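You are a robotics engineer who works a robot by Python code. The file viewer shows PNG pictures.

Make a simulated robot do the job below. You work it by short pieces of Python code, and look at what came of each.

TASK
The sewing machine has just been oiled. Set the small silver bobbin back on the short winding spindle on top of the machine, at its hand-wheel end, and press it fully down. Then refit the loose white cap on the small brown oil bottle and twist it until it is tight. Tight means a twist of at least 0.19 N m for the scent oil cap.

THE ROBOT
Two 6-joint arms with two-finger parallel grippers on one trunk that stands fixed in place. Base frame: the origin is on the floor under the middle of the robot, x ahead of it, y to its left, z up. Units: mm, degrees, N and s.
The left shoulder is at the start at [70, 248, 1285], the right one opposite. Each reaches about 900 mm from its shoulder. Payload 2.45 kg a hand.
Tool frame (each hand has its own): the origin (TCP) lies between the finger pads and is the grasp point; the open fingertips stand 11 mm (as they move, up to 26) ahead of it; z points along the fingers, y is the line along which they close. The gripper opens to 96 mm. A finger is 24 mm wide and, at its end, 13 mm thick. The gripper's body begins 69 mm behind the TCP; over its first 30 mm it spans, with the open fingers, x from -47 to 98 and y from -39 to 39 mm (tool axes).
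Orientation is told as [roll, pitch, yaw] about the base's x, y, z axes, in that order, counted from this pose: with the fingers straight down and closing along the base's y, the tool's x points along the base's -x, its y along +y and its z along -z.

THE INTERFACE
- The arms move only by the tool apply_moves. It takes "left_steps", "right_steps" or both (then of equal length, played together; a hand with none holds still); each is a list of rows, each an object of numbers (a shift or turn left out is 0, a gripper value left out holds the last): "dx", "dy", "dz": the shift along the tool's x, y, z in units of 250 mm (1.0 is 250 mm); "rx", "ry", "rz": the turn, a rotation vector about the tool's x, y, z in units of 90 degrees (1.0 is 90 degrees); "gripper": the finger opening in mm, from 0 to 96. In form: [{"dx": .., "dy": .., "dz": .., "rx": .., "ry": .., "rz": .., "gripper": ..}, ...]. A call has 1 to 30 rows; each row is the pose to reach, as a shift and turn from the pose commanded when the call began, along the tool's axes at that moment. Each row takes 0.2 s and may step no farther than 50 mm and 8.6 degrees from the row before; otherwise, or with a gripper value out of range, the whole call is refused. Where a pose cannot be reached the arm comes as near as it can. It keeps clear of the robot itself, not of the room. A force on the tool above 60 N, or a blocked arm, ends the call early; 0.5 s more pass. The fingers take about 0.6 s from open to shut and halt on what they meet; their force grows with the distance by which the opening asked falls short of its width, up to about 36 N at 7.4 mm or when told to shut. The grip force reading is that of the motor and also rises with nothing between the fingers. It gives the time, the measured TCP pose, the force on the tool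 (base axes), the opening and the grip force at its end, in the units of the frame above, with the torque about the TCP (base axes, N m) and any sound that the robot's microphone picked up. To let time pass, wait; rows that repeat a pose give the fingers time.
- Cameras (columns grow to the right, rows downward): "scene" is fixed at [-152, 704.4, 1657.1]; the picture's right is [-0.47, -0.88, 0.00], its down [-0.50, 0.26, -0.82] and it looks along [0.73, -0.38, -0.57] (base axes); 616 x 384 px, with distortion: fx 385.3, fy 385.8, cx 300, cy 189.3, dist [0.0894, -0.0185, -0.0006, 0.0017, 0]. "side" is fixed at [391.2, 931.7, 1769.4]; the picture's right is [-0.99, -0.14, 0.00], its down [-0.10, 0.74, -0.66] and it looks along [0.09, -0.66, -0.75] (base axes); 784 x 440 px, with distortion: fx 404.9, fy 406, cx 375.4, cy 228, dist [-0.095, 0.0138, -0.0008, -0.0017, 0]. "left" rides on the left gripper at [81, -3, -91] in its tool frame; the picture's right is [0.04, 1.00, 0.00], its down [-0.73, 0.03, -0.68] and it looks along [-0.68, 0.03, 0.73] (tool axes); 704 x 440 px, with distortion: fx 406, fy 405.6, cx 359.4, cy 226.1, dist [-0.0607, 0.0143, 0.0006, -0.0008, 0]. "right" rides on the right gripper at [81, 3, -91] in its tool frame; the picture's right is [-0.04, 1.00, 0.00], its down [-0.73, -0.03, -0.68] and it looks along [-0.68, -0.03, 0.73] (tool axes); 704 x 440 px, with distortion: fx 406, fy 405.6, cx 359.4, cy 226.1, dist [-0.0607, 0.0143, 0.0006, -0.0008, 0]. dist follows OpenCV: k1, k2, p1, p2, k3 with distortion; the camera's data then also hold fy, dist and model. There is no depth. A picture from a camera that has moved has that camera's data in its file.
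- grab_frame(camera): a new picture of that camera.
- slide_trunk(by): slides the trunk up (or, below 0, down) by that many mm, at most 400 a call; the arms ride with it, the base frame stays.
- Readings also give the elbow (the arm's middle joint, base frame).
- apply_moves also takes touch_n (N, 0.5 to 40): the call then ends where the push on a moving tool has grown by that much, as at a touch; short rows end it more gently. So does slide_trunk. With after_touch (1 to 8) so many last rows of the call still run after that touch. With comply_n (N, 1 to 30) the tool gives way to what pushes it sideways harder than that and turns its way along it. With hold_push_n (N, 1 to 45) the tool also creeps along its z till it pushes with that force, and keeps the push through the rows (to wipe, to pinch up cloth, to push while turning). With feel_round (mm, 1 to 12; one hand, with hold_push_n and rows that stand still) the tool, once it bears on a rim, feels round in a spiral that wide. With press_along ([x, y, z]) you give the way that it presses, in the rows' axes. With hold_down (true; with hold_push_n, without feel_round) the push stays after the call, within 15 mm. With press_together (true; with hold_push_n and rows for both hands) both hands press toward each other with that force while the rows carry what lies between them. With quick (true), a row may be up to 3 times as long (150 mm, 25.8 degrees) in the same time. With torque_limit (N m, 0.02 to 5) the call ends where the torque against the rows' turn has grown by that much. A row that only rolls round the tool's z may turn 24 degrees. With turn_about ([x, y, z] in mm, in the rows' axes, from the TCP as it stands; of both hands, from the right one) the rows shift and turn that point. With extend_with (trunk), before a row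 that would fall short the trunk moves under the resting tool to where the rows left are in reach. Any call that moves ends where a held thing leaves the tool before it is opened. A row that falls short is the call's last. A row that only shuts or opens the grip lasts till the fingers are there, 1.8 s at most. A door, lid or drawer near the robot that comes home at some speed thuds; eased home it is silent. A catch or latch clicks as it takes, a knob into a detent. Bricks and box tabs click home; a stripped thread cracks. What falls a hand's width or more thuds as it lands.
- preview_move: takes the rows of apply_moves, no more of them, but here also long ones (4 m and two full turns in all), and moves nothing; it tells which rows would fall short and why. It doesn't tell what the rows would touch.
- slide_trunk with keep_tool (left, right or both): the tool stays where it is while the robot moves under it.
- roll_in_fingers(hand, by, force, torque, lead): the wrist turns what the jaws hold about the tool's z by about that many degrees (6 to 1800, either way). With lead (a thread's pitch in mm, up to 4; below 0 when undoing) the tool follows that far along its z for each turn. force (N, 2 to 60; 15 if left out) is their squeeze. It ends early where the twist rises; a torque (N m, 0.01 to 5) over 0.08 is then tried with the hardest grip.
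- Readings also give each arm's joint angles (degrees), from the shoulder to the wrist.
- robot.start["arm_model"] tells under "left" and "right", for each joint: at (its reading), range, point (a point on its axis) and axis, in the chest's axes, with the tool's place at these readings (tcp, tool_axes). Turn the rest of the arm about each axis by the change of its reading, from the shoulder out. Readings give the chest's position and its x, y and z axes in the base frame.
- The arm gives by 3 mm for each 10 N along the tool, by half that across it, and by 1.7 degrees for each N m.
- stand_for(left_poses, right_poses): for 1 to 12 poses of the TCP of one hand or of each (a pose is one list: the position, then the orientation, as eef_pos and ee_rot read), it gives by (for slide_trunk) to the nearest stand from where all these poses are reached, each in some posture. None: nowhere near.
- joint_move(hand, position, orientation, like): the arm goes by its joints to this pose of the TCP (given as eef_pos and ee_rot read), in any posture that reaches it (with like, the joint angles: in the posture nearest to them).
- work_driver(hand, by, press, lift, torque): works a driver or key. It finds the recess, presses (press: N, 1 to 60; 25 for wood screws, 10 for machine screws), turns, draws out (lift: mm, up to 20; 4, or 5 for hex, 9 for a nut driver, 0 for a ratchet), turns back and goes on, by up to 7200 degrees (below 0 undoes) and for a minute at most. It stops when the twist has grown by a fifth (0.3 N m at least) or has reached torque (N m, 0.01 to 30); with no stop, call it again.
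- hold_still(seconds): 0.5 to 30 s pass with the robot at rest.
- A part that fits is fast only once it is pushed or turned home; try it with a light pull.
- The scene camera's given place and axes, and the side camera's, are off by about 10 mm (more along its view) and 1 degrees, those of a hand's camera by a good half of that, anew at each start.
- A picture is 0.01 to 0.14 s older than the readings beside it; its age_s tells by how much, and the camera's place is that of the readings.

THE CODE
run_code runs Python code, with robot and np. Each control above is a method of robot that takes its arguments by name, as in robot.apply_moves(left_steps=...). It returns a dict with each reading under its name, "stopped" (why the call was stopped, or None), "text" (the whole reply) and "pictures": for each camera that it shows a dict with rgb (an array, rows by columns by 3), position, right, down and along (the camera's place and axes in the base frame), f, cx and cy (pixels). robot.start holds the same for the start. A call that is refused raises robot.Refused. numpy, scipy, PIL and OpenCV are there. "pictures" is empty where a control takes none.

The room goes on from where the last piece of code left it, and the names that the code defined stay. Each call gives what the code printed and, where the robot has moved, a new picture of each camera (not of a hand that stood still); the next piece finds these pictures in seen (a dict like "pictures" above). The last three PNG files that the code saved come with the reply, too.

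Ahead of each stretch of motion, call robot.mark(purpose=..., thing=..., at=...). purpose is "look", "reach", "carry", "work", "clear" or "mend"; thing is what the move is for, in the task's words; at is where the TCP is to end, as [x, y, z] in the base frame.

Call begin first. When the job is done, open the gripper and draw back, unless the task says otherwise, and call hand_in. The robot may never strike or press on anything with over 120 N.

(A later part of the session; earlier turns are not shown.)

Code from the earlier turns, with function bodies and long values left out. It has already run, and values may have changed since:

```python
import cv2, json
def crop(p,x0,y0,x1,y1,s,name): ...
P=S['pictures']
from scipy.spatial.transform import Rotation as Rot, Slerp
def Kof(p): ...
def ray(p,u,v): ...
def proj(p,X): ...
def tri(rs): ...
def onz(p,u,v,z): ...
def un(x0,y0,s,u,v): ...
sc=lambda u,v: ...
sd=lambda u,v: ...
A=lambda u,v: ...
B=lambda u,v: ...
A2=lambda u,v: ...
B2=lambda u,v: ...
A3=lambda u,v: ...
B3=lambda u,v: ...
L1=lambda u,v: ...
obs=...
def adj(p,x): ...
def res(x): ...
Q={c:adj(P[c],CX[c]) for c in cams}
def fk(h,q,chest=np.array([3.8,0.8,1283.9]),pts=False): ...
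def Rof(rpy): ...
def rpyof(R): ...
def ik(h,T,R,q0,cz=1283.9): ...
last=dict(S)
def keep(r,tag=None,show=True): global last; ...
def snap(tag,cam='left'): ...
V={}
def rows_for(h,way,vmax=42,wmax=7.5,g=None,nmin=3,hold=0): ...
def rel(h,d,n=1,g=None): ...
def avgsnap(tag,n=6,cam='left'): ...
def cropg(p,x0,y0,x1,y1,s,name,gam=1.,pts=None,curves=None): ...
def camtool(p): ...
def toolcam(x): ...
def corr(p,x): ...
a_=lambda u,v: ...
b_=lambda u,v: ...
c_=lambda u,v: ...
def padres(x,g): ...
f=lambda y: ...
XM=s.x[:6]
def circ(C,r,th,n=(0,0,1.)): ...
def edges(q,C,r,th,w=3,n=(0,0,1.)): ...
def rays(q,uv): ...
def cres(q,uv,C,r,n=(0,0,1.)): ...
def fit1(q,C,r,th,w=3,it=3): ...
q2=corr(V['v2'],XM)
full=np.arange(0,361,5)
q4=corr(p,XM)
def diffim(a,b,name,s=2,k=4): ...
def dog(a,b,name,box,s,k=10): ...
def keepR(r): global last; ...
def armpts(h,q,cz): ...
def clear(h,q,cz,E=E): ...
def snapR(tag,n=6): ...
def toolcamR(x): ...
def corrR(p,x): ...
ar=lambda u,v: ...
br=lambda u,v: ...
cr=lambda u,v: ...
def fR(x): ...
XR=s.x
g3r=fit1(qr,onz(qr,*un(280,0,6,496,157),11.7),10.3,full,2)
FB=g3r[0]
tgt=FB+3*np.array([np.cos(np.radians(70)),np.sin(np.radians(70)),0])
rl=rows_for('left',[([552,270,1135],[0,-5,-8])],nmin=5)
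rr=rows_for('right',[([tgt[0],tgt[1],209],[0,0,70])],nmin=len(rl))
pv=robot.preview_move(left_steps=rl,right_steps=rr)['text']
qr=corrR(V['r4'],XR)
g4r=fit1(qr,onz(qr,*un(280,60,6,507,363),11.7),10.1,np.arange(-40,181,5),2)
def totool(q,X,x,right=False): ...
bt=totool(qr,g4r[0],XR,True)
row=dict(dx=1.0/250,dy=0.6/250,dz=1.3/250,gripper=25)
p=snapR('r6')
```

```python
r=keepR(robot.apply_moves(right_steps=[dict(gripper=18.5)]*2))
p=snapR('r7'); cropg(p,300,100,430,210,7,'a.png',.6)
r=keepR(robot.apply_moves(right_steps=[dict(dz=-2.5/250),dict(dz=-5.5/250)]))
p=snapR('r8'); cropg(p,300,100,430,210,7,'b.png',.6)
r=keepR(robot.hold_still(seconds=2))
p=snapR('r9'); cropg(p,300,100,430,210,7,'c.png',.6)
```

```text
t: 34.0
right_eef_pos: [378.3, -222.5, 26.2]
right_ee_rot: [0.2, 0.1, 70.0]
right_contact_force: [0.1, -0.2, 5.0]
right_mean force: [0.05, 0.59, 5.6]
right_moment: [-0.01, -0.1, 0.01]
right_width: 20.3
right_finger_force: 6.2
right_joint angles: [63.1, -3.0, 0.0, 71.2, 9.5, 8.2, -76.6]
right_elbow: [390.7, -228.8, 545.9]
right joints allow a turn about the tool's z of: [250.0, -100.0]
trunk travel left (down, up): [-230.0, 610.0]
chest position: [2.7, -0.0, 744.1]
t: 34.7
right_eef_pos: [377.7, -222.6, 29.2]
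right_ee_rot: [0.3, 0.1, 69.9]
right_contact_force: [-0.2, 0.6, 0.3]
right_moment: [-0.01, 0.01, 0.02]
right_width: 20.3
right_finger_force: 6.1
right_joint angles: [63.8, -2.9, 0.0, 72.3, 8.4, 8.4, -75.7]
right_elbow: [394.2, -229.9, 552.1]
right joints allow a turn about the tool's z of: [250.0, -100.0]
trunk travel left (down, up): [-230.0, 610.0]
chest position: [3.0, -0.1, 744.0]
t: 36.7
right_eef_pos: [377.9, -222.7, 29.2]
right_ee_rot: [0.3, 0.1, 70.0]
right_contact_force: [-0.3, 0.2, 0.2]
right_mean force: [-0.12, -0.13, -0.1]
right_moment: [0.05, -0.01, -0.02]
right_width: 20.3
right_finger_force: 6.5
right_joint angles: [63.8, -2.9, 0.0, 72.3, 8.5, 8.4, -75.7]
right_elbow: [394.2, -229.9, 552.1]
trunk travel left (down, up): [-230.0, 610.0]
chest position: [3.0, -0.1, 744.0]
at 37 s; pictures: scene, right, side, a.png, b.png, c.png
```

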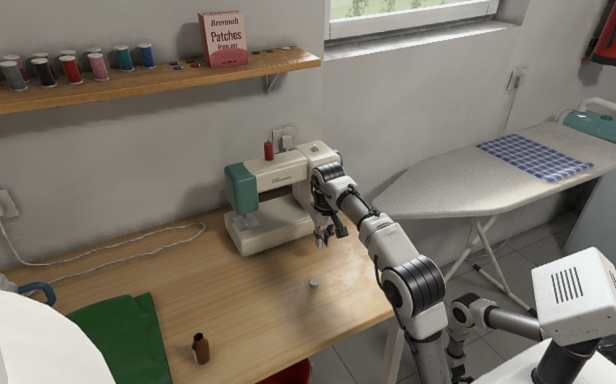

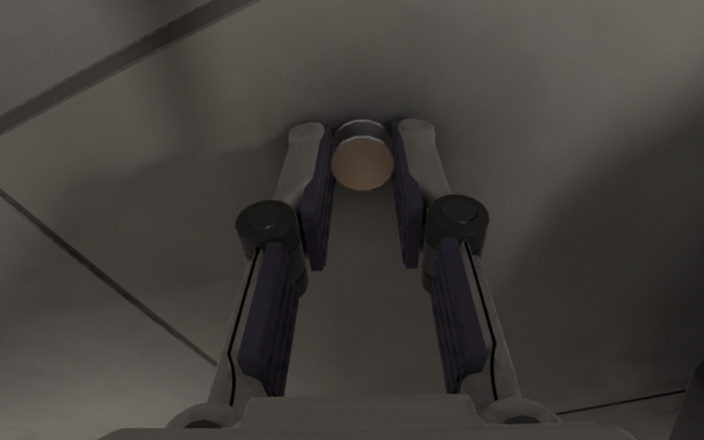

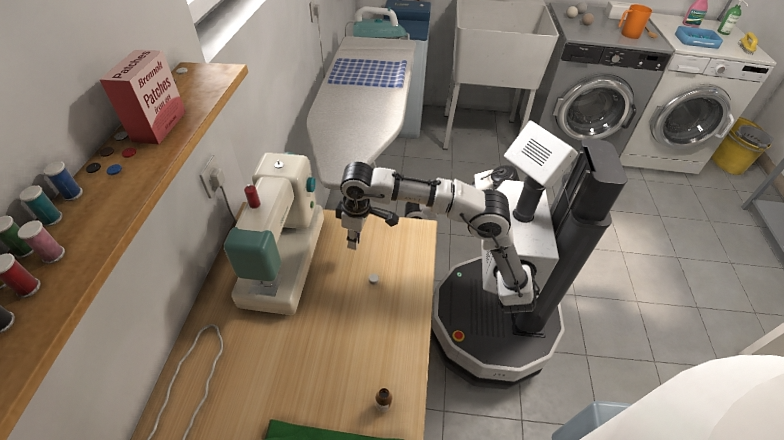

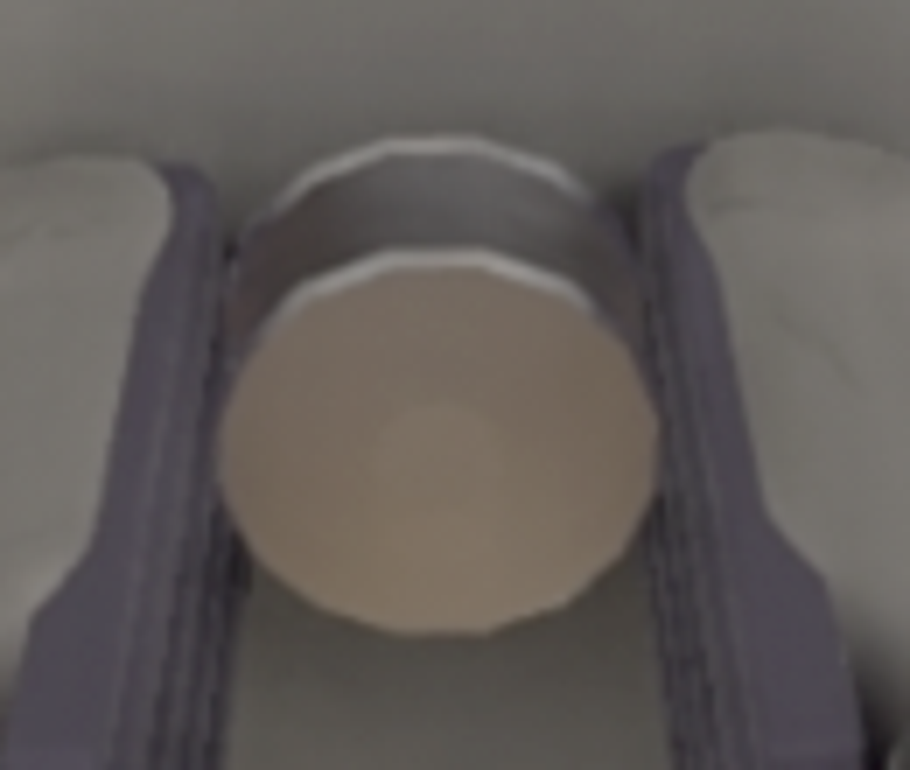

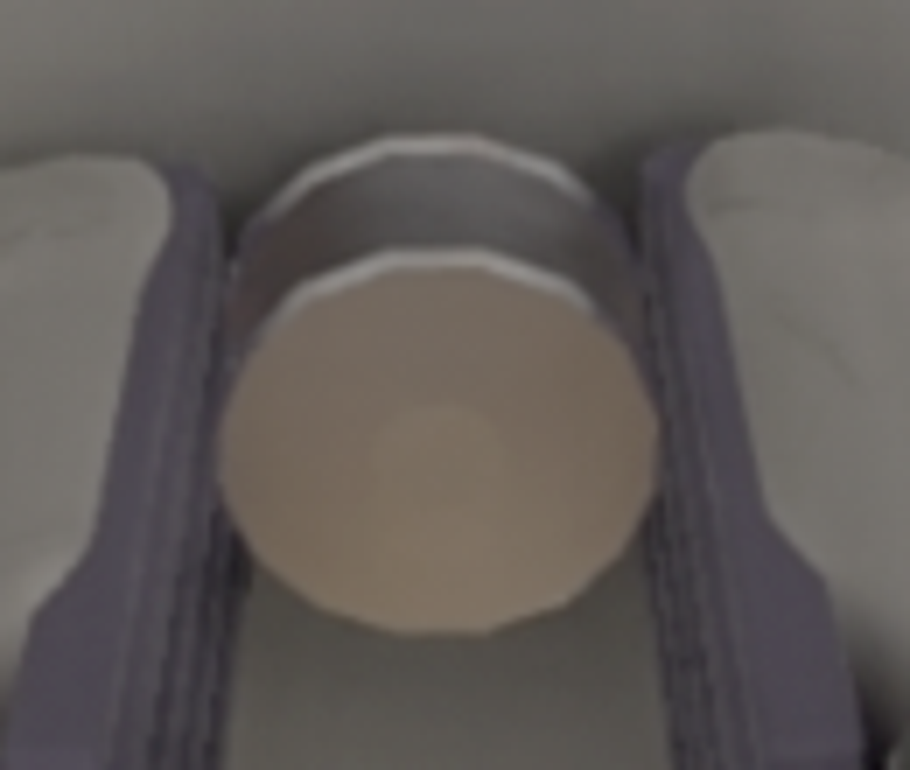

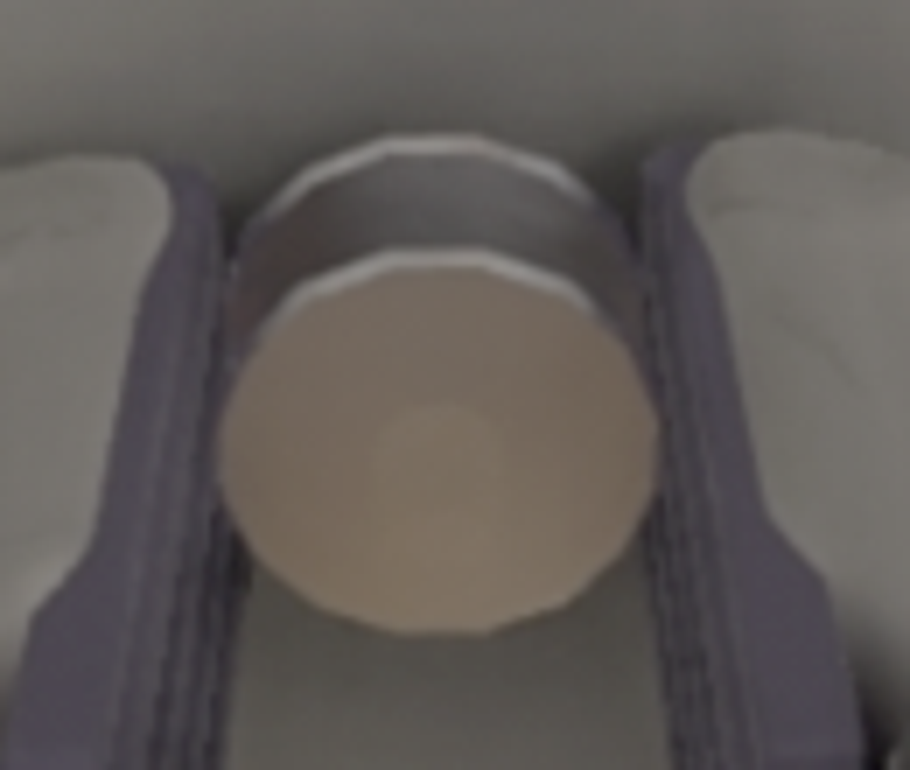

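```python
def drift(a,b,box=(338,116,390,195)):
    x0,y0,x1,y1=box; g=lambda p:cv2.cvtColor(p['rgb'],cv2.COLOR_RGB2GRAY).astype(np.float32)[y0:y1,x0:x1]
    return cv2.findTransformECC(g(a),g(b),np.eye(2,3,dtype=np.float32),cv2.MOTION_AFFINE,(3,100,1e-6),None,1)
c,W=drift(V['r8'],V['r9']); print(c,np.round(W,4).tolist())
q1=corr(V['v1'],XM); print('table edge',onz(q1,91,0,859),onz(q1,151,171,859),onz(q2,0,137,859),onz(q4,0,270,859),'machine base',onz(q1,215,190,859),onz(q1,400,195,859))
for cz in (1350,):
  for x in (560,590,610):
    for l in (30,35,40,45):
      for yaw in (90,100,110):
        R=Rof([0,-l,yaw]); T=np.array([x,120,859])-R@[14,0,26.3]
        q,e=ik('right',T,R,[110,-20,0,60,40,-40,-100],cz); print(cz,x,l,yaw,T,q,e)
```

```text
0.9983745346260477 [[1.0022000074386597, 0.0010999999940395355, -0.09830000251531601], [-0.0010999999940395355, 0.9998999834060669, 0.03229999914765358]]
table edge [541.7  92.9 859. ] [660.09  92.86 859.  ] [518.85  91.99 859.  ] [575.07  92.82 859.  ] machine base [676.55 138.44 859.  ] [675.82 282.86 859.  ]
1350 560 30 90 [560.   118.97 888.78] [  85.43  -23.      0.     53.2    59.82  -38.36 -118.5 ] 33.4
1350 560 30 100 [560.18 118.99 888.78] [  83.4   -23.      0.     47.02   50.1   -43.66 -117.2 ] 26.8
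1350 560 30 110 [560.35 119.04 888.78] [  80.22  -23.      0.     38.62   40.86  -50.62 -116.51] 21.5
1350 560 35 90 [560.   116.38 888.57] [  86.32  -23.      0.     56.85   68.9   -37.9  -127.42] 21.9
1350 560 35 100 [560.63 116.44 888.57] [  84.46  -23.      0.     50.56   57.16  -42.73 -123.87] 14.3
1350 560 35 110 [561.24 116.6  888.57] [  81.5   -23.      0.     42.2    46.32  -49.43 -121.32] 8.3
1350 560 40 90 [560.   113.82 888.15] [  86.83  -23.      0.     59.82   77.31  -38.34 -135.63] 10.3
1350 560 40 100 [561.07 113.91 888.15] [  85.15  -23.      0.     53.42   63.84  -42.52 -130.11] 1.7
1350 560 40 110 [562.11 114.19 888.15] [  81.25  -22.3     0.     43.05   50.87  -50.44 -125.47] 0.0
1350 560 45 90 [560.  111.3 887.5] [  86.81  -22.78    0.     61.92   84.52  -39.84 -142.76] 0.0
1350 560 45 100 [561.51 111.43 887.5 ] [  83.6   -21.4     0.     52.55   68.06  -45.8  -134.82] 0.0
1350 560 45 110 [562.97 111.83 887.5 ] [  78.68  -20.48    0.     39.75   53.81  -54.59 -128.22] 0.0
1350 590 30 90 [590.   118.97 888.78] [  82.63  -23.      0.     43.97   49.38  -39.48 -107.22] 20.8
1350 590 30 100 [590.18 118.99 888.78] [  79.74  -23.      0.     36.21   40.44  -46.28 -106.92] 13.6
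1350 590 30 110 [590.35 119.04 888.78] [  73.99  -23.      0.     22.73   30.77  -56.34 -106.18] 7.4
1350 590 35 90 [590.   116.38 888.57] [  84.15  -23.      0.     48.82   59.29  -37.66 -116.73] 9.6
1350 590 35 100 [590.63 116.44 888.57] [  81.68  -23.      0.     41.49   48.28  -43.88 -114.08] 1.4
1350 590 35 110 [591.24 116.6  888.57] [  75.42  -22.25    0.     26.84   37.06  -55.01 -111.56] 0.0
1350 590 40 90 [590.   113.82 888.15] [  84.79  -22.74    0.     52.1    68.42  -37.57 -125.62] 0.0
1350 590 40 100 [591.07 113.91 888.15] [  80.51  -21.45    0.     41.1    54.09  -46.16 -119.92] 0.0
1350 590 40 110 [592.11 114.19 888.15] [  71.82  -20.48    0.     21.05   40.2   -59.53 -113.74] 0.0
1350 590 45 90 [590.  111.3 887.5] [  83.31  -21.03    0.     51.73   74.29  -40.98 -132.19] 0.0
1350 590 45 100 [591.51 111.43 887.5 ] [  78.48  -19.74    0.     39.12   58.53  -49.57 -124.3 ] 0.0
1350 590 45 110 [592.97 111.83 887.5 ] [  65.83  -18.8     0.     10.4    41.71  -65.67 -113.31] 1.7
1350 610 30 90 [610.   118.97 888.78] [ 79.99 -23.     0.    36.46  41.91 -41.2  -99.48] 12.0
1350 610 30 100 [610.18 118.99 888.78] [ 75.87 -23.     0.    26.32  33.26 -49.55 -99.69] 4.2
1350 610 30 110 [610.35 119.04 888.78] [  68.67  -22.89    0.     10.4    25.16  -60.69 -100.99] 4.8
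1350 610 35 90 [610.   116.38 888.57] [  82.21  -23.      0.     42.69   52.32  -38.14 -109.25] 1.0
1350 610 35 100 [610.63 116.44 888.57] [  76.67  -21.94    0.     29.53   40.76  -48.71 -106.55] 0.0
1350 610 35 110 [611.24 116.6  888.57] [  68.03  -21.34    0.     10.4    31.01  -61.6  -105.35] 6.9
1350 610 40 90 [610.   113.82 888.15] [  81.53  -21.54    0.     43.61   60.48  -39.83 -117.65] 0.0
1350 610 40 100 [611.07 113.91 888.15] [  74.93  -20.28    0.     27.85   46.26  -51.19 -111.57] 0.0
1350 610 40 110 [612.11 114.19 888.15] [  67.29  -19.87    0.     10.4    36.63  -62.7  -109.45] 9.9
1350 610 45 90 [610.  111.3 887.5] [  80.09  -19.94    0.     43.16   66.84  -42.75 -124.3 ] 0.0
1350 610 45 100 [611.51 111.43 887.5 ] [  72.14  -18.65    0.     24.1    50.37  -54.69 -114.88] 0.0
1350 610 45 110 [612.97 111.83 887.5 ] [  66.45  -18.5     0.     10.4    41.98  -63.96 -113.24] 13.7
at 37 s; pictures: none, as the robot has not moved
```

```python
robot.mark(purpose='mend',thing='dropped small silver bobbin',at=[591,116,888])
r=robot.slide_trunk(by=400,keep_tool='left'); keepR(r); print(r['left_eef_pos'],r['left_joint angles'])
p=snapR('r10'); c,W=drift(V['r9'],p,(338,130,390,185)); print(c,np.round(W,3).tolist())
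if not r['stopped'] and r['right_width']>19.8:
    r=robot.slide_trunk(by=200,keep_tool='left'); keepR(r); print(r['left_eef_pos'],r['left_joint angles'])
p=snapR('r11'); cropg(p,300,100,430,210,7,'c.png',.6)
```

```text
t: 43.2
right_eef_pos: [378.4, -223.6, 430.6]
right_ee_rot: [0.3, 0.1, 69.9]
right_contact_force: [0.4, 0.0, 0.3]
right_moment: [-0.03, -0.02, 0.03]
right_width: 20.3
right_finger_force: 5.8
right_joint angles: [63.8, -2.9, 0.0, 72.3, 8.3, 8.5, -75.6]
right_elbow: [394.5, -229.6, 952.6]
trunk travel left (down, up): [-630.0, 210.0]
chest position: [5.7, 0.6, 1144.6]
[551.5, 270.5, 951.6] [139.3, 4.5, 0.0, 107.3, -5.4, -26.9, -6.3]
0.9422485482704265 [[1.0119999647140503, -0.061000000685453415, 1.7730000019073486], [0.04699999839067459, 0.9869999885559082, -0.9829999804496765]]
t: 46.9
right_eef_pos: [379.2, -221.2, 629.1]
right_ee_rot: [0.3, 0.1, 70.0]
right_contact_force: [0.2, 0.4, 0.4]
right_moment: [-0.02, 0.02, 0.0]
right_width: 20.3
right_finger_force: 6.4
right_joint angles: [63.4, -2.9, 0.0, 71.7, 8.6, 8.3, -75.9]
right_elbow: [393.0, -229.1, 1147.1]
trunk travel left (down, up): [-830.0, 10.0]
chest position: [5.2, 0.8, 1346.1]
[551.6, 270.0, 951.5] [111.9, 3.9, 0.0, 99.0, -3.1, -7.7, -8.5]
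at 47 s; pictures: scene, right, side, c.png
```

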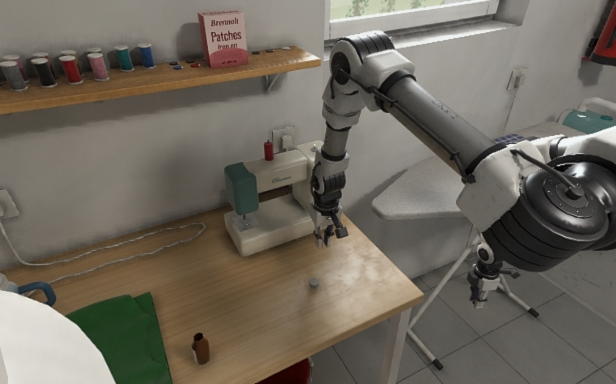

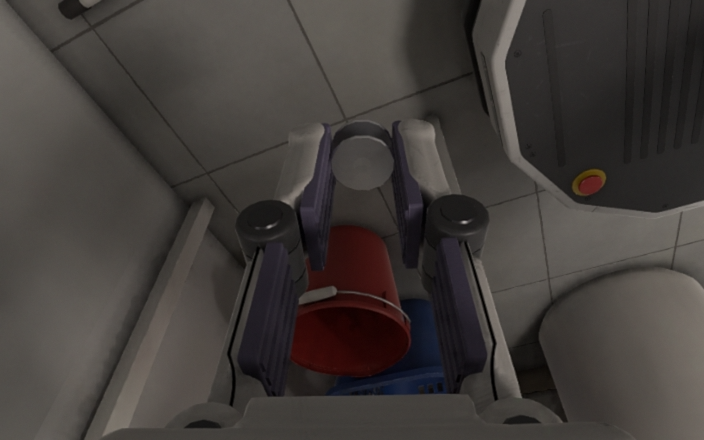

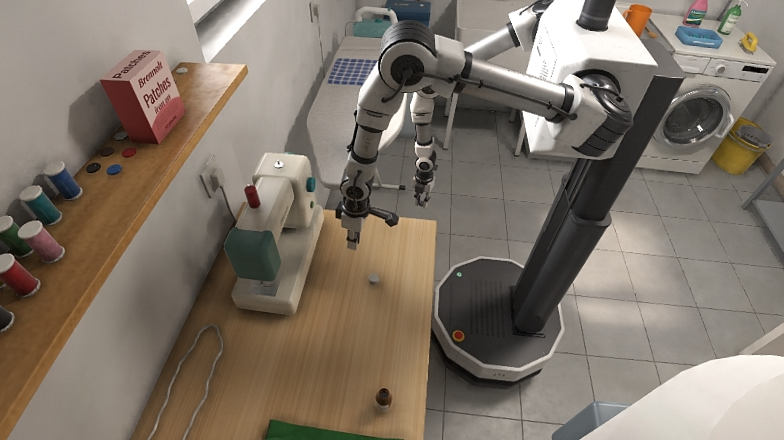

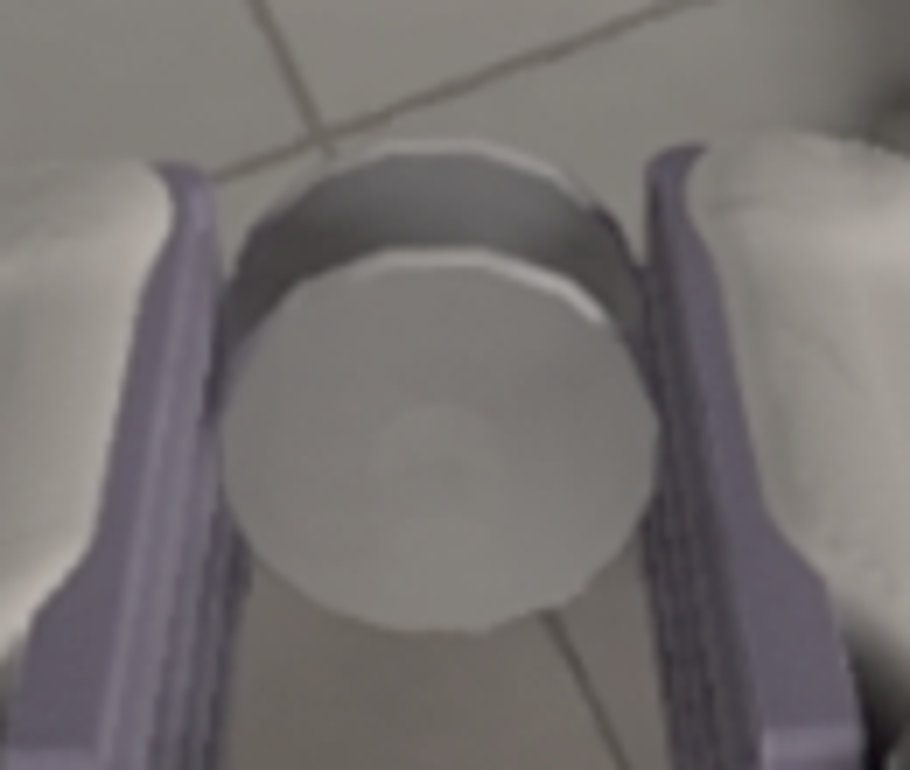

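```python
CZ=1346.1
def leanR(l,dirdeg,yaw):
    d=np.radians(dirdeg); ax=np.array([np.sin(d),-np.cos(d),0]); return Rot.from_rotvec(ax*np.radians(l)).as_matrix()@Rof([0,0,yaw])
bd=np.array([[469,-640],[469,-392],[475,-359],[489,-312],[514,-260],[539,-194],[583,-99],[628,0],[701,0],[760,-130],[820,-350],[828,-640]],np.float32)
tb=np.array([[334,92],[950,92],[950,1300],[334,1300]],np.float32)
def slab(c,poly,z0,z1):
    d=max(0,-cv2.pointPolygonTest(poly,(float(c[0]),float(c[1])),True)); dz=max(0,z0-c[2],c[2]-z1); return np.hypot(d,dz)
HP=np.array([[sx*12,sy*24,26] for sx in(-1,1) for sy in(-1,1)]+[[x,y,z] for x in(-47,25) for y in(-39,39) for z in(-69,-140)]+[[x,y,z] for x in (70,105) for y in(-22,22) for z in(-69,-120)]+[[-65,y,z] for y in(-25,25) for z in(-100,-150)],float)
def simrows(h,rows,cz,show=True):
    T0=np.array(last[h+'_eef_pos']);Rr=Rof(last[h+'_ee_rot']);q=np.array(last[h+'_joint angles'])
    for w in rows:
        T=T0+Rr@np.array([w['dx'],w['dy'],w['dz']])*250; R=Rr@Rot.from_rotvec(np.radians(np.array([w['rx'],w['ry'],w['rz']])*90)).as_matrix()
        q,e=ik(h,T,R,q,cz); pts=armpts(h,q,cz)[:-1]+[(T+R@x,0) for x in HP]
        if show: print(T.round(),q.round(),e,round(min(slab(c,bd,845,882)-r for c,r in pts)),round(min(slab(c,tb,760,859)-r for c,r in pts)))
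way=[([415,-140,800],rpyof(leanR(18,95,15))),([490,-20,935],rpyof(leanR(33,100,-40))),([570,90,935],rpyof(leanR(40,100,-72))),([592,117,905],[0,41,-80])]
rows=rows_for('right',way,vmax=36,wmax=7); print(len(rows)); simrows('right',rows,CZ)
print(robot.preview_move(right_steps=rows)['text'])
```

```text
23
[ 380. -219.  636.] [ 64.  -3.   0.  72.   6.   7. -71.] 0.0 80 243
[ 382. -213.  652.] [ 67.  -3.   0.  75.  -7.   7. -53.] 0.0 77 240
[ 385. -204.  676.] [ 71.  -3.   0.  80. -25.   8. -28.] 0.0 71 236
[ 389. -194.  699.] [ 74.  -4.   0.  84. -39.   9.  -7.] 0.0 68 233
[ 394. -184.  722.] [ 78.  -4.   0.  88. -49.  11.  10.] 0.0 68 227
[ 399. -173.  744.] [ 81.  -5.   0.  91. -55.  13.  24.] 0.0 63 221
[ 404. -161.  765.] [ 84.  -5.   0.  94. -59.  16.  35.] 0.0 60 215
[ 410. -149.  785.] [ 87.  -6.   0.  97. -61.  19.  45.] 0.0 57 206
[ 417. -137.  805.] [ 89.  -7.   0.  99. -64.  21.  56.] 0.0 54 196
[ 424. -124.  827.] [ 93.  -9.   0. 100. -73.  22.  74.] 0.0 56 183
[ 432. -110.  851.] [ 96. -10.   0. 101. -80.  24.  90.] 0.0 63 170
[441. -95. 874.] [ 99. -12.   0. 101. -86.  26. 105.] 0.0 69 154
[450. -80. 895.] [102. -13.   0. 101. -91.  29. 119.] 0.0 79 139
[461. -64. 914.] [104. -15.   0. 100. -94.  32. 131.] 0.0 85 128
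[473. -46. 927.] [105. -16.   0.  98. -96.  35. 143.] 0.0 89 118
[485. -28. 934.] [105. -17.   0.  96. -96.  37. 153.] 0.0 91 107
[499.  -7. 935.] [104. -19.   0.  91. -98.  39. 165.] 0.0 87 93
[516.  18. 935.] [103. -20.   0.  88. -96.  40. 172.] 9.2 84 77
[535.  44. 935.] [101. -22.   0.  86. -87.  40. 172.] 28.3 83 61
[555.  71. 935.] [100. -23.   0.  84. -78.  41. 172.] 47.6 79 50
[574.  95. 933.] [ 97. -23.   0.  81. -72.  42. 172.] 67.4 70 45
[587. 111. 914.] [ 93. -23.   0.  77. -68.  41. 172.] 79.6 57 27
[592. 117. 905.] [ 91. -23.   0.  74. -66.  40. 172.] 84.6 52 19
right hand would fall short: row 18, 19, 20, 21, 22, 23 (row 18: joint 6 at its end (1 is at the shoulder); short by 11.0 mm and 3.0 degrees; another posture of the arm reaches the last pose; with extend_with the robot looks for a place from which the rows are in reach)
at 47 s; pictures: scene, side
```

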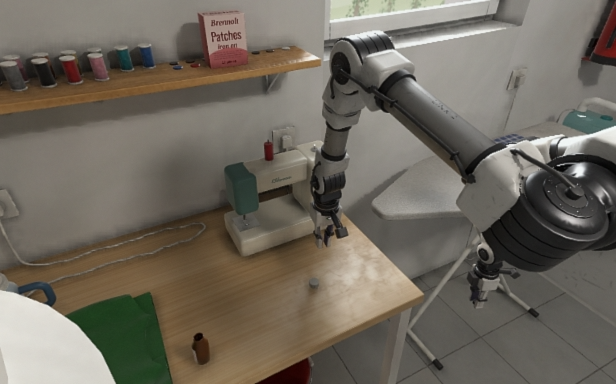

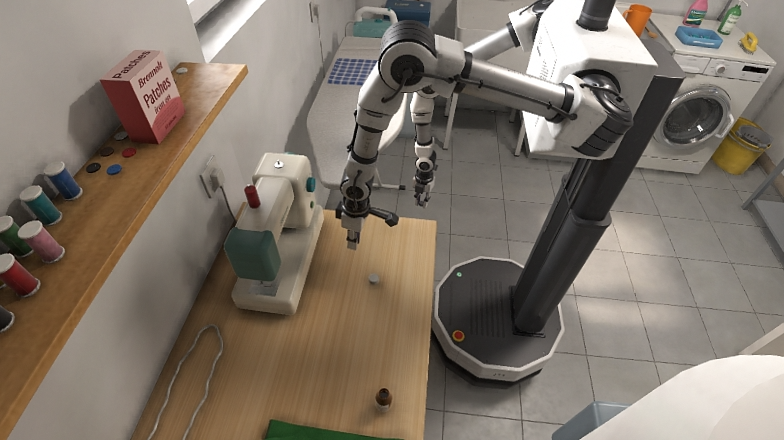

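```python
way=[([405,-140,800],rpyof(leanR(18,95,130))),([470,-20,935],rpyof(leanR(33,100,205))),([568,88,935],rpyof(leanR(40,100,268))),([592,117,905],[0,41,-80])]
rows=rows_for('right',way,vmax=36,wmax=7.7); print(len(rows)); simrows('right',rows,CZ)
print(robot.preview_move(right_steps=rows)['text'])
```

```text
28
[ 380. -218.  636.] [ 64.  -3.   0.  72.   5.   8. -74.] 0.0 83 243
[ 381. -212.  654.] [ 67.  -3.   0.  77.  -5.  11. -70.] 0.0 84 239
[ 384. -202.  679.] [ 71.  -4.   0.  83. -14.  14. -68.] 0.0 84 235
[ 387. -191.  703.] [ 75.  -4.   0.  88. -21.  16. -69.] 0.0 83 230
[ 390. -181.  726.] [ 78.  -5.   0.  92. -28.  18. -69.] 0.0 63 222
[ 394. -170.  748.] [ 81.  -5.   0.  95. -36.  19. -70.] 0.0 50 215
[ 398. -159.  769.] [ 84.  -6.   0.  98. -43.  20. -70.] 0.0 40 210
[ 402. -147.  789.] [ 87.  -7.   0.  99. -52.  21. -69.] 0.0 32 201
[ 407. -135.  807.] [ 90.  -8.   0. 101. -57.  22. -70.] 0.0 31 194
[ 412. -123.  826.] [ 92.  -9.   0. 103. -59.  24. -75.] 0.0 29 182
[ 418. -111.  846.] [ 95. -10.   0. 105. -62.  26. -79.] 0.0 31 168
[424. -98. 866.] [ 98. -12.   0. 106. -65.  28. -82.] 0.0 36 155
[431. -85. 884.] [100. -13.   0. 107. -69.  30. -84.] 0.0 49 143
[438. -72. 901.] [103. -15.   0. 106. -73.  31. -86.] 0.0 67 133
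[446. -58. 916.] [104. -16.   0. 106. -78.  33. -88.] 0.0 84 125
[454. -45. 926.] [106. -17.   0. 104. -82.  35. -90.] 0.0 99 116
[463. -31. 933.] [106. -18.   0. 101. -87.  36. -92.] 0.0 105 109
[472. -18. 935.] [105. -19.   0.  98. -91.  38. -95.] 0.0 103 100
[482.  -4. 935.] [ 105.  -20.    0.   95.  -92.   38. -100.] 0.0 100 92
[493.   9. 935.] [ 104.  -21.    0.   92.  -93.   39. -105.] 0.0 96 85
[505.  22. 935.] [ 103.  -21.    0.   89.  -95.   40. -110.] 0.0 91 77
[518.  35. 935.] [ 102.  -22.    0.   84.  -98.   41. -114.] 0.0 86 67
[532.  49. 935.] [ 100.  -22.    0.   80. -101.   41. -117.] 0.0 80 60
[546.  64. 935.] [  98.  -22.    0.   74. -105.   42. -120.] 0.0 75 50
[561.  80. 935.] [  96.  -22.    0.   68. -109.   44. -122.] 0.0 71 45
[576.  97. 930.] [  92.  -22.    0.   60. -114.   45. -123.] 0.0 67 41
[587. 111. 912.] [  87.  -22.    0.   50. -120.   46. -123.] 0.0 59 25
[592. 117. 905.] [  84.  -22.    0.   45. -123.   47. -122.] 0.0 56 19
right hand would fall short: row 24 (row 24: joint 2 at its end (1 is at the shoulder); short by 20.0 mm and 329.0 degrees; another posture of the arm reaches the last pose; with extend_with the robot looks for a place from which the rows are in reach)
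at 47 s; pictures: scene, side
```

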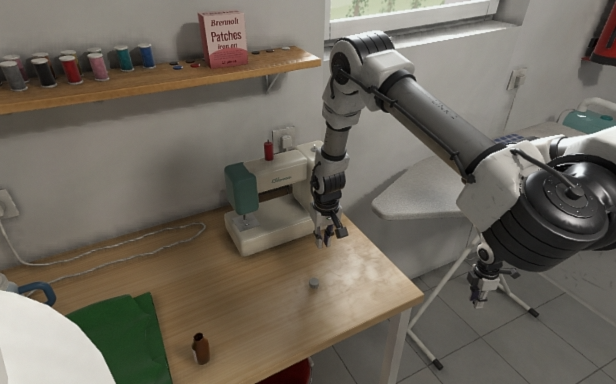

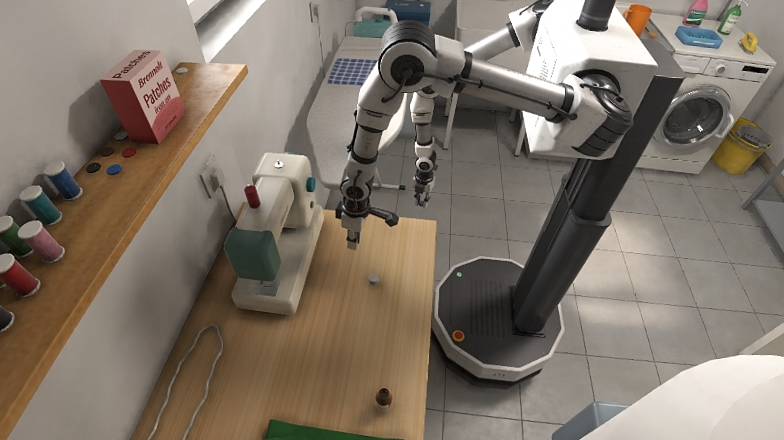

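```python
def unwrap(rows):
    prev=np.zeros(3)
    for w in rows:
        v=np.array([w['rx'],w['ry'],w['rz']]); n=np.linalg.norm(v)
        if n>1:
            v2=v/n*(n-4)
            if np.linalg.norm(v2-prev)<np.linalg.norm(v-prev): v=v2
        w['rx'],w['ry'],w['rz']=map(float,v); prev=v
    return rows
way=[([398,-140,800],rpyof(leanR(18,95,125))),([475,-32,935],rpyof(leanR(33,100,205))),([576,80,932],rpyof(leanR(41,100,268))),([598,117,905],[0,41,-80])]
rows=unwrap(rows_for('right',way,vmax=36,wmax=7.5)); print(len(rows)); simrows('right',rows,CZ)
pv=robot.preview_move(right_steps=rows)['text'];print(pv)
if 'every row' in pv:
    r=keepR(robot.apply_moves(right_steps=rows))
    p=snapR('r12'); cropg(p,300,100,430,210,7,'c.png',.6); cropg(avgsnap('l12'),0,0,704,440,1,'b.png')
```

```text
29
[ 379. -218.  637.] [ 64.  -3.   0.  73.   5.   8. -74.] 0.0 83 242
[ 380. -210.  655.] [ 67.  -3.   0.  78.  -5.  11. -69.] 0.0 85 237
[ 382. -199.  682.] [ 71.  -4.   0.  84. -14.  14. -67.] 0.0 86 233
[ 384. -188.  708.] [ 75.  -5.   0.  89. -22.  17. -67.] 0.0 86 227
[ 387. -176.  732.] [ 79.  -5.   0.  93. -29.  19. -67.] 0.0 68 219
[ 390. -165.  755.] [ 82.  -6.   0.  97. -36.  20. -67.] 0.0 56 211
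[ 393. -154.  776.] [ 85.  -6.   0.  99. -43.  21. -67.] 0.0 47 207
[ 397. -143.  795.] [ 88.  -7.   0. 101. -52.  22. -66.] 0.0 40 199
[ 401. -132.  812.] [ 90.  -8.   0. 103. -55.  23. -69.] 0.0 40 192
[ 406. -122.  830.] [ 93.  -9.   0. 105. -57.  25. -74.] 0.0 36 181
[ 412. -112.  849.] [ 95. -10.   0. 106. -59.  27. -78.] 0.0 36 169
[ 419. -102.  866.] [ 98. -12.   0. 107. -63.  28. -81.] 0.0 40 159
[426. -91. 883.] [100. -13.   0. 108. -67.  30. -84.] 0.0 48 149
[434. -81. 899.] [102. -13.   0. 107. -72.  31. -86.] 0.0 62 141
[443. -71. 912.] [104. -14.   0. 107. -76.  32. -87.] 0.0 77 136
[452. -60. 923.] [105. -15.   0. 105. -81.  34. -89.] 0.0 91 129
[461. -49. 931.] [106. -16.   0. 103. -86.  35. -91.] 0.0 99 122
[471. -38. 935.] [106. -17.   0. 100. -91.  37. -92.] 0.0 98 115
[480. -26. 935.] [105. -17.   0.  97. -93.  38. -96.] 0.0 94 106
[491. -14. 935.] [ 104.  -18.    0.   94.  -94.   39. -102.] 0.0 90 98
[503.  -1. 935.] [ 103.  -18.    0.   91.  -96.   39. -106.] 0.0 86 91
[515.  11. 935.] [ 102.  -19.    0.   87.  -98.   40. -110.] 0.0 80 84
[529.  24. 934.] [ 101.  -19.    0.   83. -101.   41. -114.] 0.0 75 73
[542.  39. 934.] [  99.  -20.    0.   78. -104.   42. -117.] 0.0 70 64
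[556.  54. 933.] [  97.  -20.    0.   72. -107.   44. -120.] 0.0 65 53
[570.  72. 932.] [  95.  -20.    0.   65. -111.   45. -122.] 0.0 61 44
[584.  92. 926.] [  91.  -21.    0.   57. -116.   46. -123.] 0.0 58 38
[594. 110. 911.] [  86.  -22.    0.   47. -122.   47. -121.] 0.0 56 24
[598. 117. 905.] [  83.  -22.    0.   42. -125.   48. -120.] 0.0 56 19
every row is in reach
t: 54.0
right_eef_pos: [598.8, 113.4, 907.3]
right_ee_rot: [0.0, 41.0, -80.2]
right_contact_force: [-0.5, -0.2, -0.1]
right_moment: [0.01, -0.02, 0.02]
right_width: 20.3
right_finger_force: 6.8
right_joint angles: [85.6, -21.9, 0.0, 47.0, -121.1, 46.5, -123.4]
right_elbow: [416.1, -106.5, 1286.7]
right joints allow a turn about the tool's z of: [290.0, -50.0]
trunk travel left (down, up): [-830.0, 10.0]
chest position: [6.6, 2.5, 1346.5]
at 54 s; pictures: scene, right, side, c.png, b.png
```

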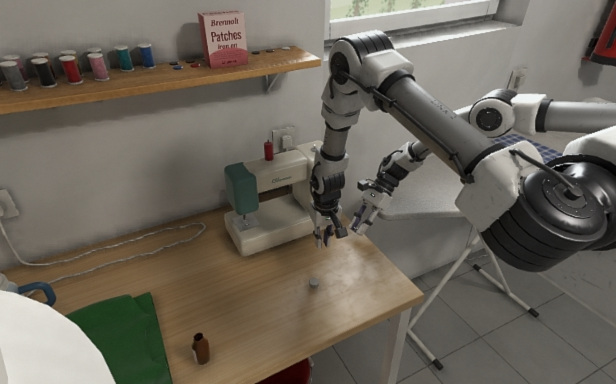

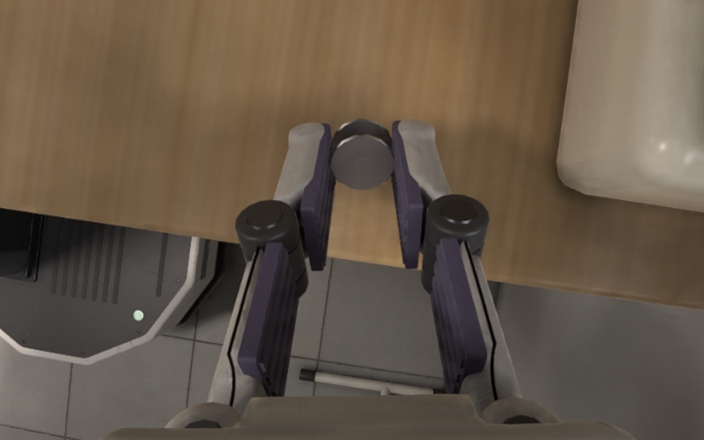

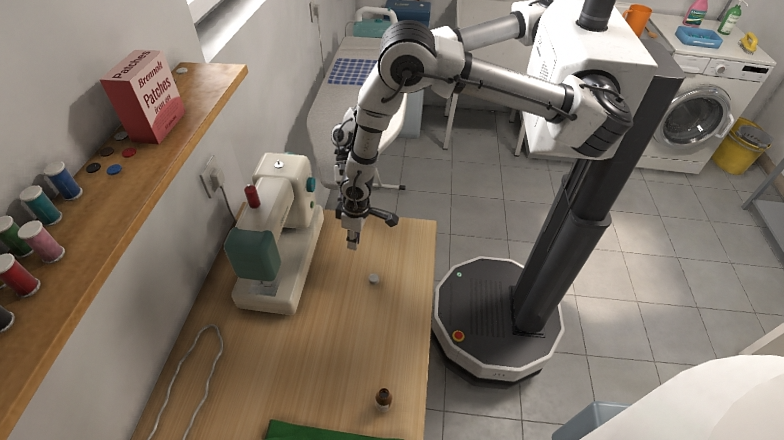

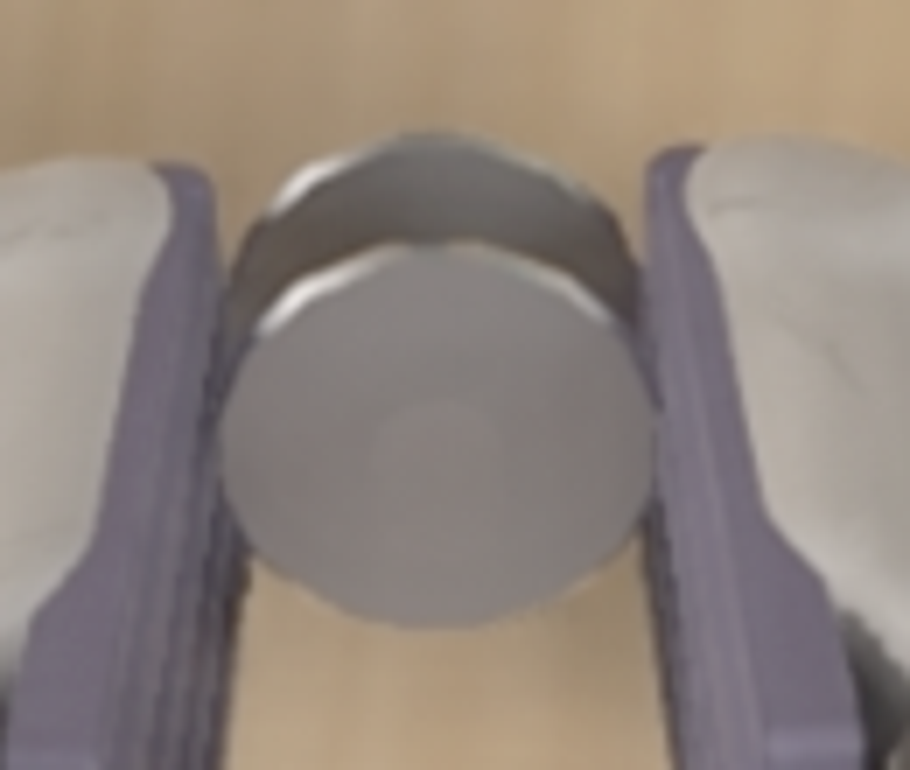

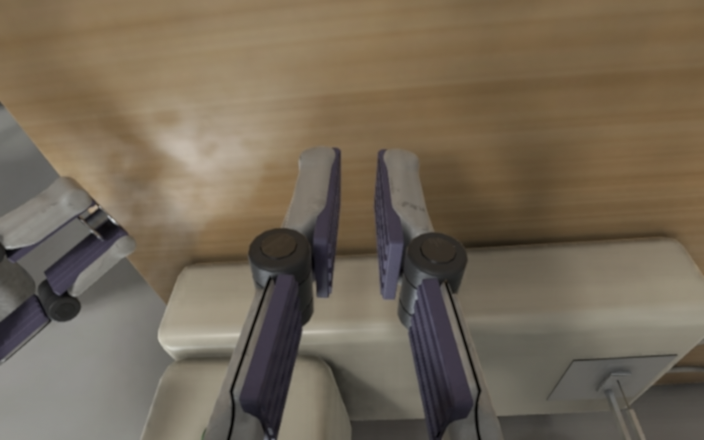

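```python
rows=rel('right',[0,3,-25],n=6); print(robot.preview_move(right_steps=rows)['text'])
r=keepR(robot.apply_moves(right_steps=rows,touch_n=2.5))
if r['stopped'] and 'force' in r['stopped'] and r['right_eef_pos'][2]<891:
    r=keepR(robot.apply_moves(right_steps=[dict(gripper=24)]*2))
p=snapR('r13'); cropg(p,300,80,430,210,7,'c.png',.6); cropg(avgsnap('l13'),40,80,220,220,5,'b.png')
```

```text
every row is in reach
t: 55.8
right_eef_pos: [597.1, 116.0, 888.0]
right_ee_rot: [-0.1, 41.0, -80.2]
right_contact_force: [0.1, -0.8, -0.4]
right_moment: [-0.02, -0.01, -0.02]
right_width: 20.3
right_finger_force: 6.5
right_joint angles: [81.9, -21.4, 0.0, 42.6, -123.5, 46.5, -121.8]
right_elbow: [412.6, -111.5, 1265.3]
right joints allow a turn about the tool's z of: [290.0, -50.0]
trunk travel left (down, up): [-830.0, 10.0]
chest position: [7.0, 2.6, 1346.4]
stopped in row 6 (right hand): the force on the tool changed by as much as was asked; the commanded pose now lies on the row's line, as far along as the tool got
t: 56.4
right_eef_pos: [597.4, 116.7, 887.1]
right_ee_rot: [-0.1, 41.0, -80.2]
right_contact_force: [-0.2, -0.8, 1.1]
right_mean force: [0.25, -0.47, 1.0]
right_moment: [0.03, -0.06, 0.03]
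right_width: 24.3
right_finger_force: 0.2
right_joint angles: [81.8, -21.5, 0.0, 42.5, -123.7, 46.5, -121.6]
right_elbow: [410.0, -107.4, 1263.6]
right joints allow a turn about the tool's z of: [290.0, -50.0]
trunk travel left (down, up): [-830.0, 10.0]
chest position: [6.5, 2.4, 1346.5]
at 56 s; pictures: scene, right, side, c.png, b.png
```

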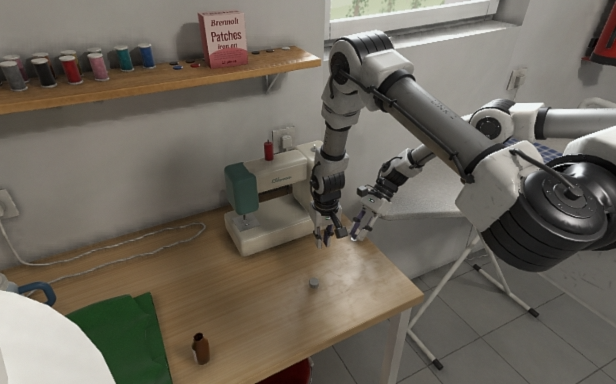

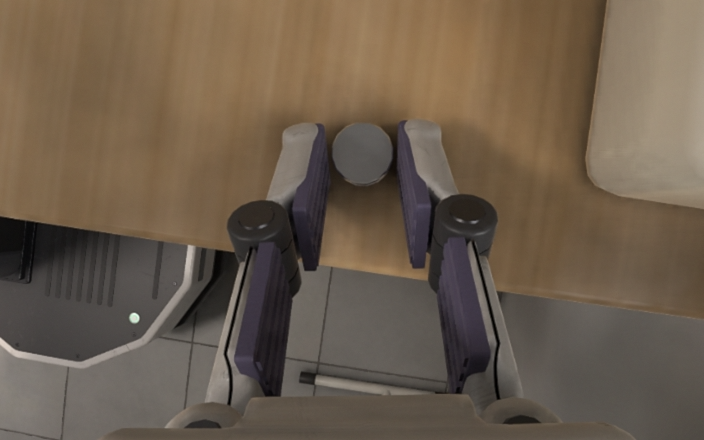

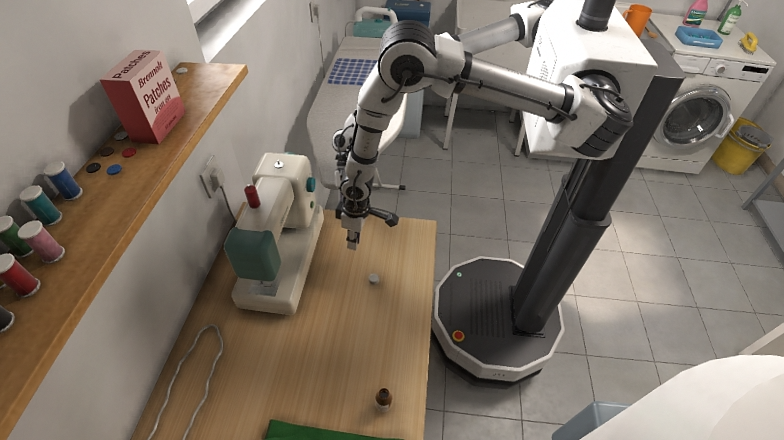

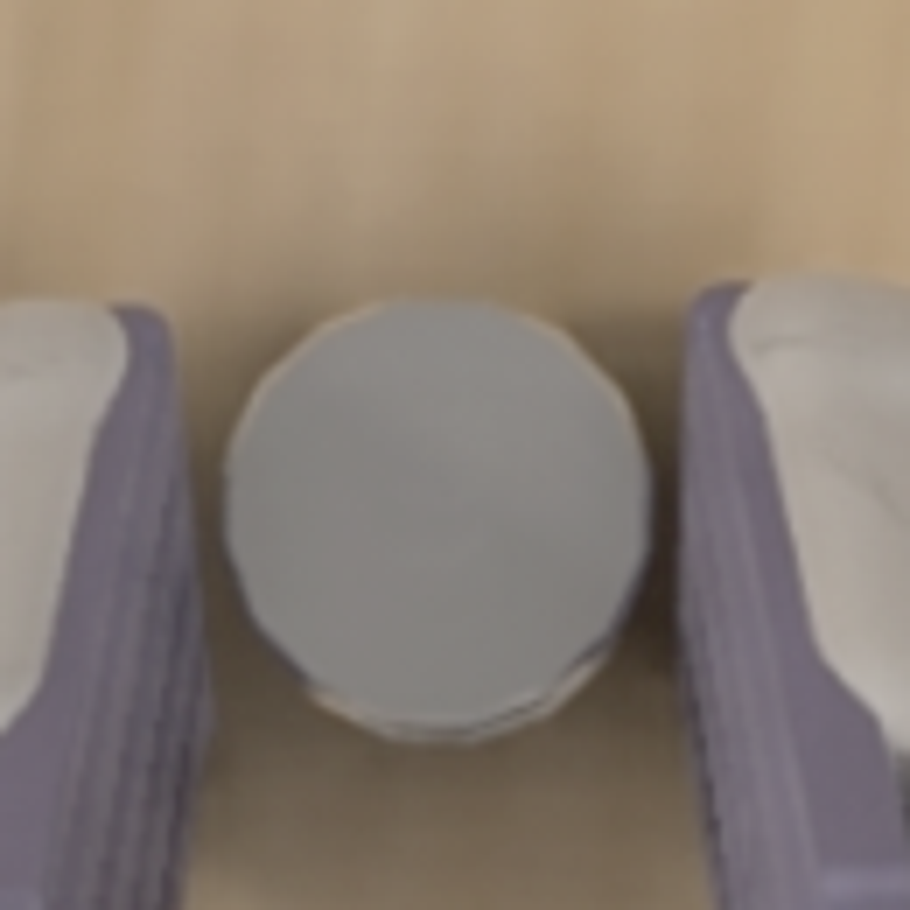

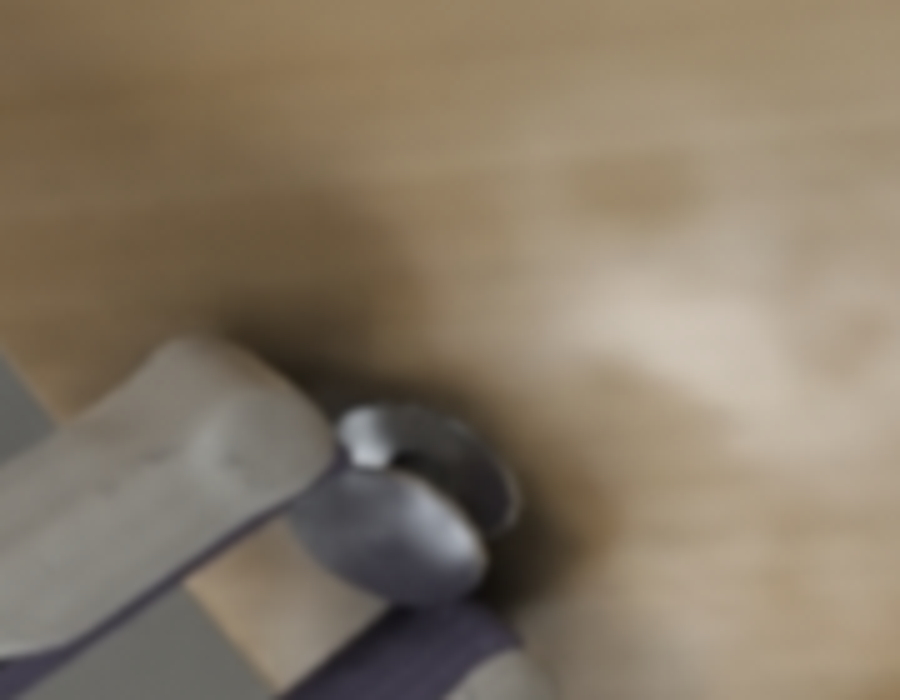

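```python
qr=corrR(V['r13'],XR); print('bobbin (right cam)',onz(qr,*un(300,80,7,437,511),870.5))
ql=corr(V['l13'],XM); print('bobbin (left cam)',onz(ql,*un(40,80,5,388,536),870.5))
qs=corr(V['start'],XM)
print('disc',tri([ray(qs,*obs['disc']['left']),ray(Q['side'],*obs['disc']['side']),ray(Q['scene'],*obs['disc']['scene'])]))
print(last['left_eef_pos'],last['left_ee_rot'])
for l in (0,2,3,4,5,6,7):
    sh=26*np.sin(np.radians(l))
    rows=rows_for('left',[([600,200,1180],[0,-l,-5]),([753-sh,188,1165],[0,-l,-5]),([753-sh,188,1137],[0,-l,-5])])
    print(l,robot.preview_move(left_steps=rows)['text'],ik('left',np.array([753-sh-7,188,1145]),Rof([0,-l,-5]),[110,0,0,50,0,-50,0],CZ))
p=avgsnap('sc4',4,'scene')
print('shelf corner',tri([ray(Q['scene'],322.5,59.5),ray(Q['side'],*B3(738,103))]),tri([ray(Q['scene'],322.5,66),ray(Q['side'],*B3(746,127))]))
cropg(p,280,35,340,95,12,'a.png'); cropg(P['side'],290,0,410,140,7,'b.png',.7)
```

```text
bobbin (right cam) [594.7  133.11 870.5 ]
bobbin (left cam) [593.55 133.15 870.5 ]
disc (array([ 753.35,  188.39, 1112.46]), [1.6, 0.9, 0.8])
[551.3, 270.9, 953.3] [0.0, -4.8, -7.8]
0 every row is in reach (array([103.91,  -5.3 ,   0.  ,  30.09,   1.35, -73.97,  -0.24]), 0.0)
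2 every row is in reach (array([106.98,  -5.39,   0.  ,  36.89,   1.71, -68.23,  -0.43]), 0.0)
3 every row is in reach (array([108.25,  -5.43,   0.  ,  39.71,   1.88, -65.68,  -0.54]), 0.0)
4 every row is in reach (array([109.4 ,  -5.47,   0.  ,  42.29,   2.04, -63.25,  -0.64]), 0.0)
5 every row is in reach (array([110.45,  -5.51,   0.  ,  44.67,   2.2 , -60.91,  -0.75]), 0.0)
6 every row is in reach (array([111.43,  -5.55,   0.  ,  46.9 ,   2.36, -58.66,  -0.86]), 0.0)
7 every row is in reach (array([112.34,  -5.6 ,   0.  ,  49.  ,   2.53, -56.47,  -0.97]), 0.0)
shelf corner (array([ 800.42,  139.83, 1354.17]), [0.4, 0.4]) (array([ 797.86,  141.13, 1336.72]), [0.4, 0.4])
at 56 s; pictures: scene, side, a.png, b.png
```

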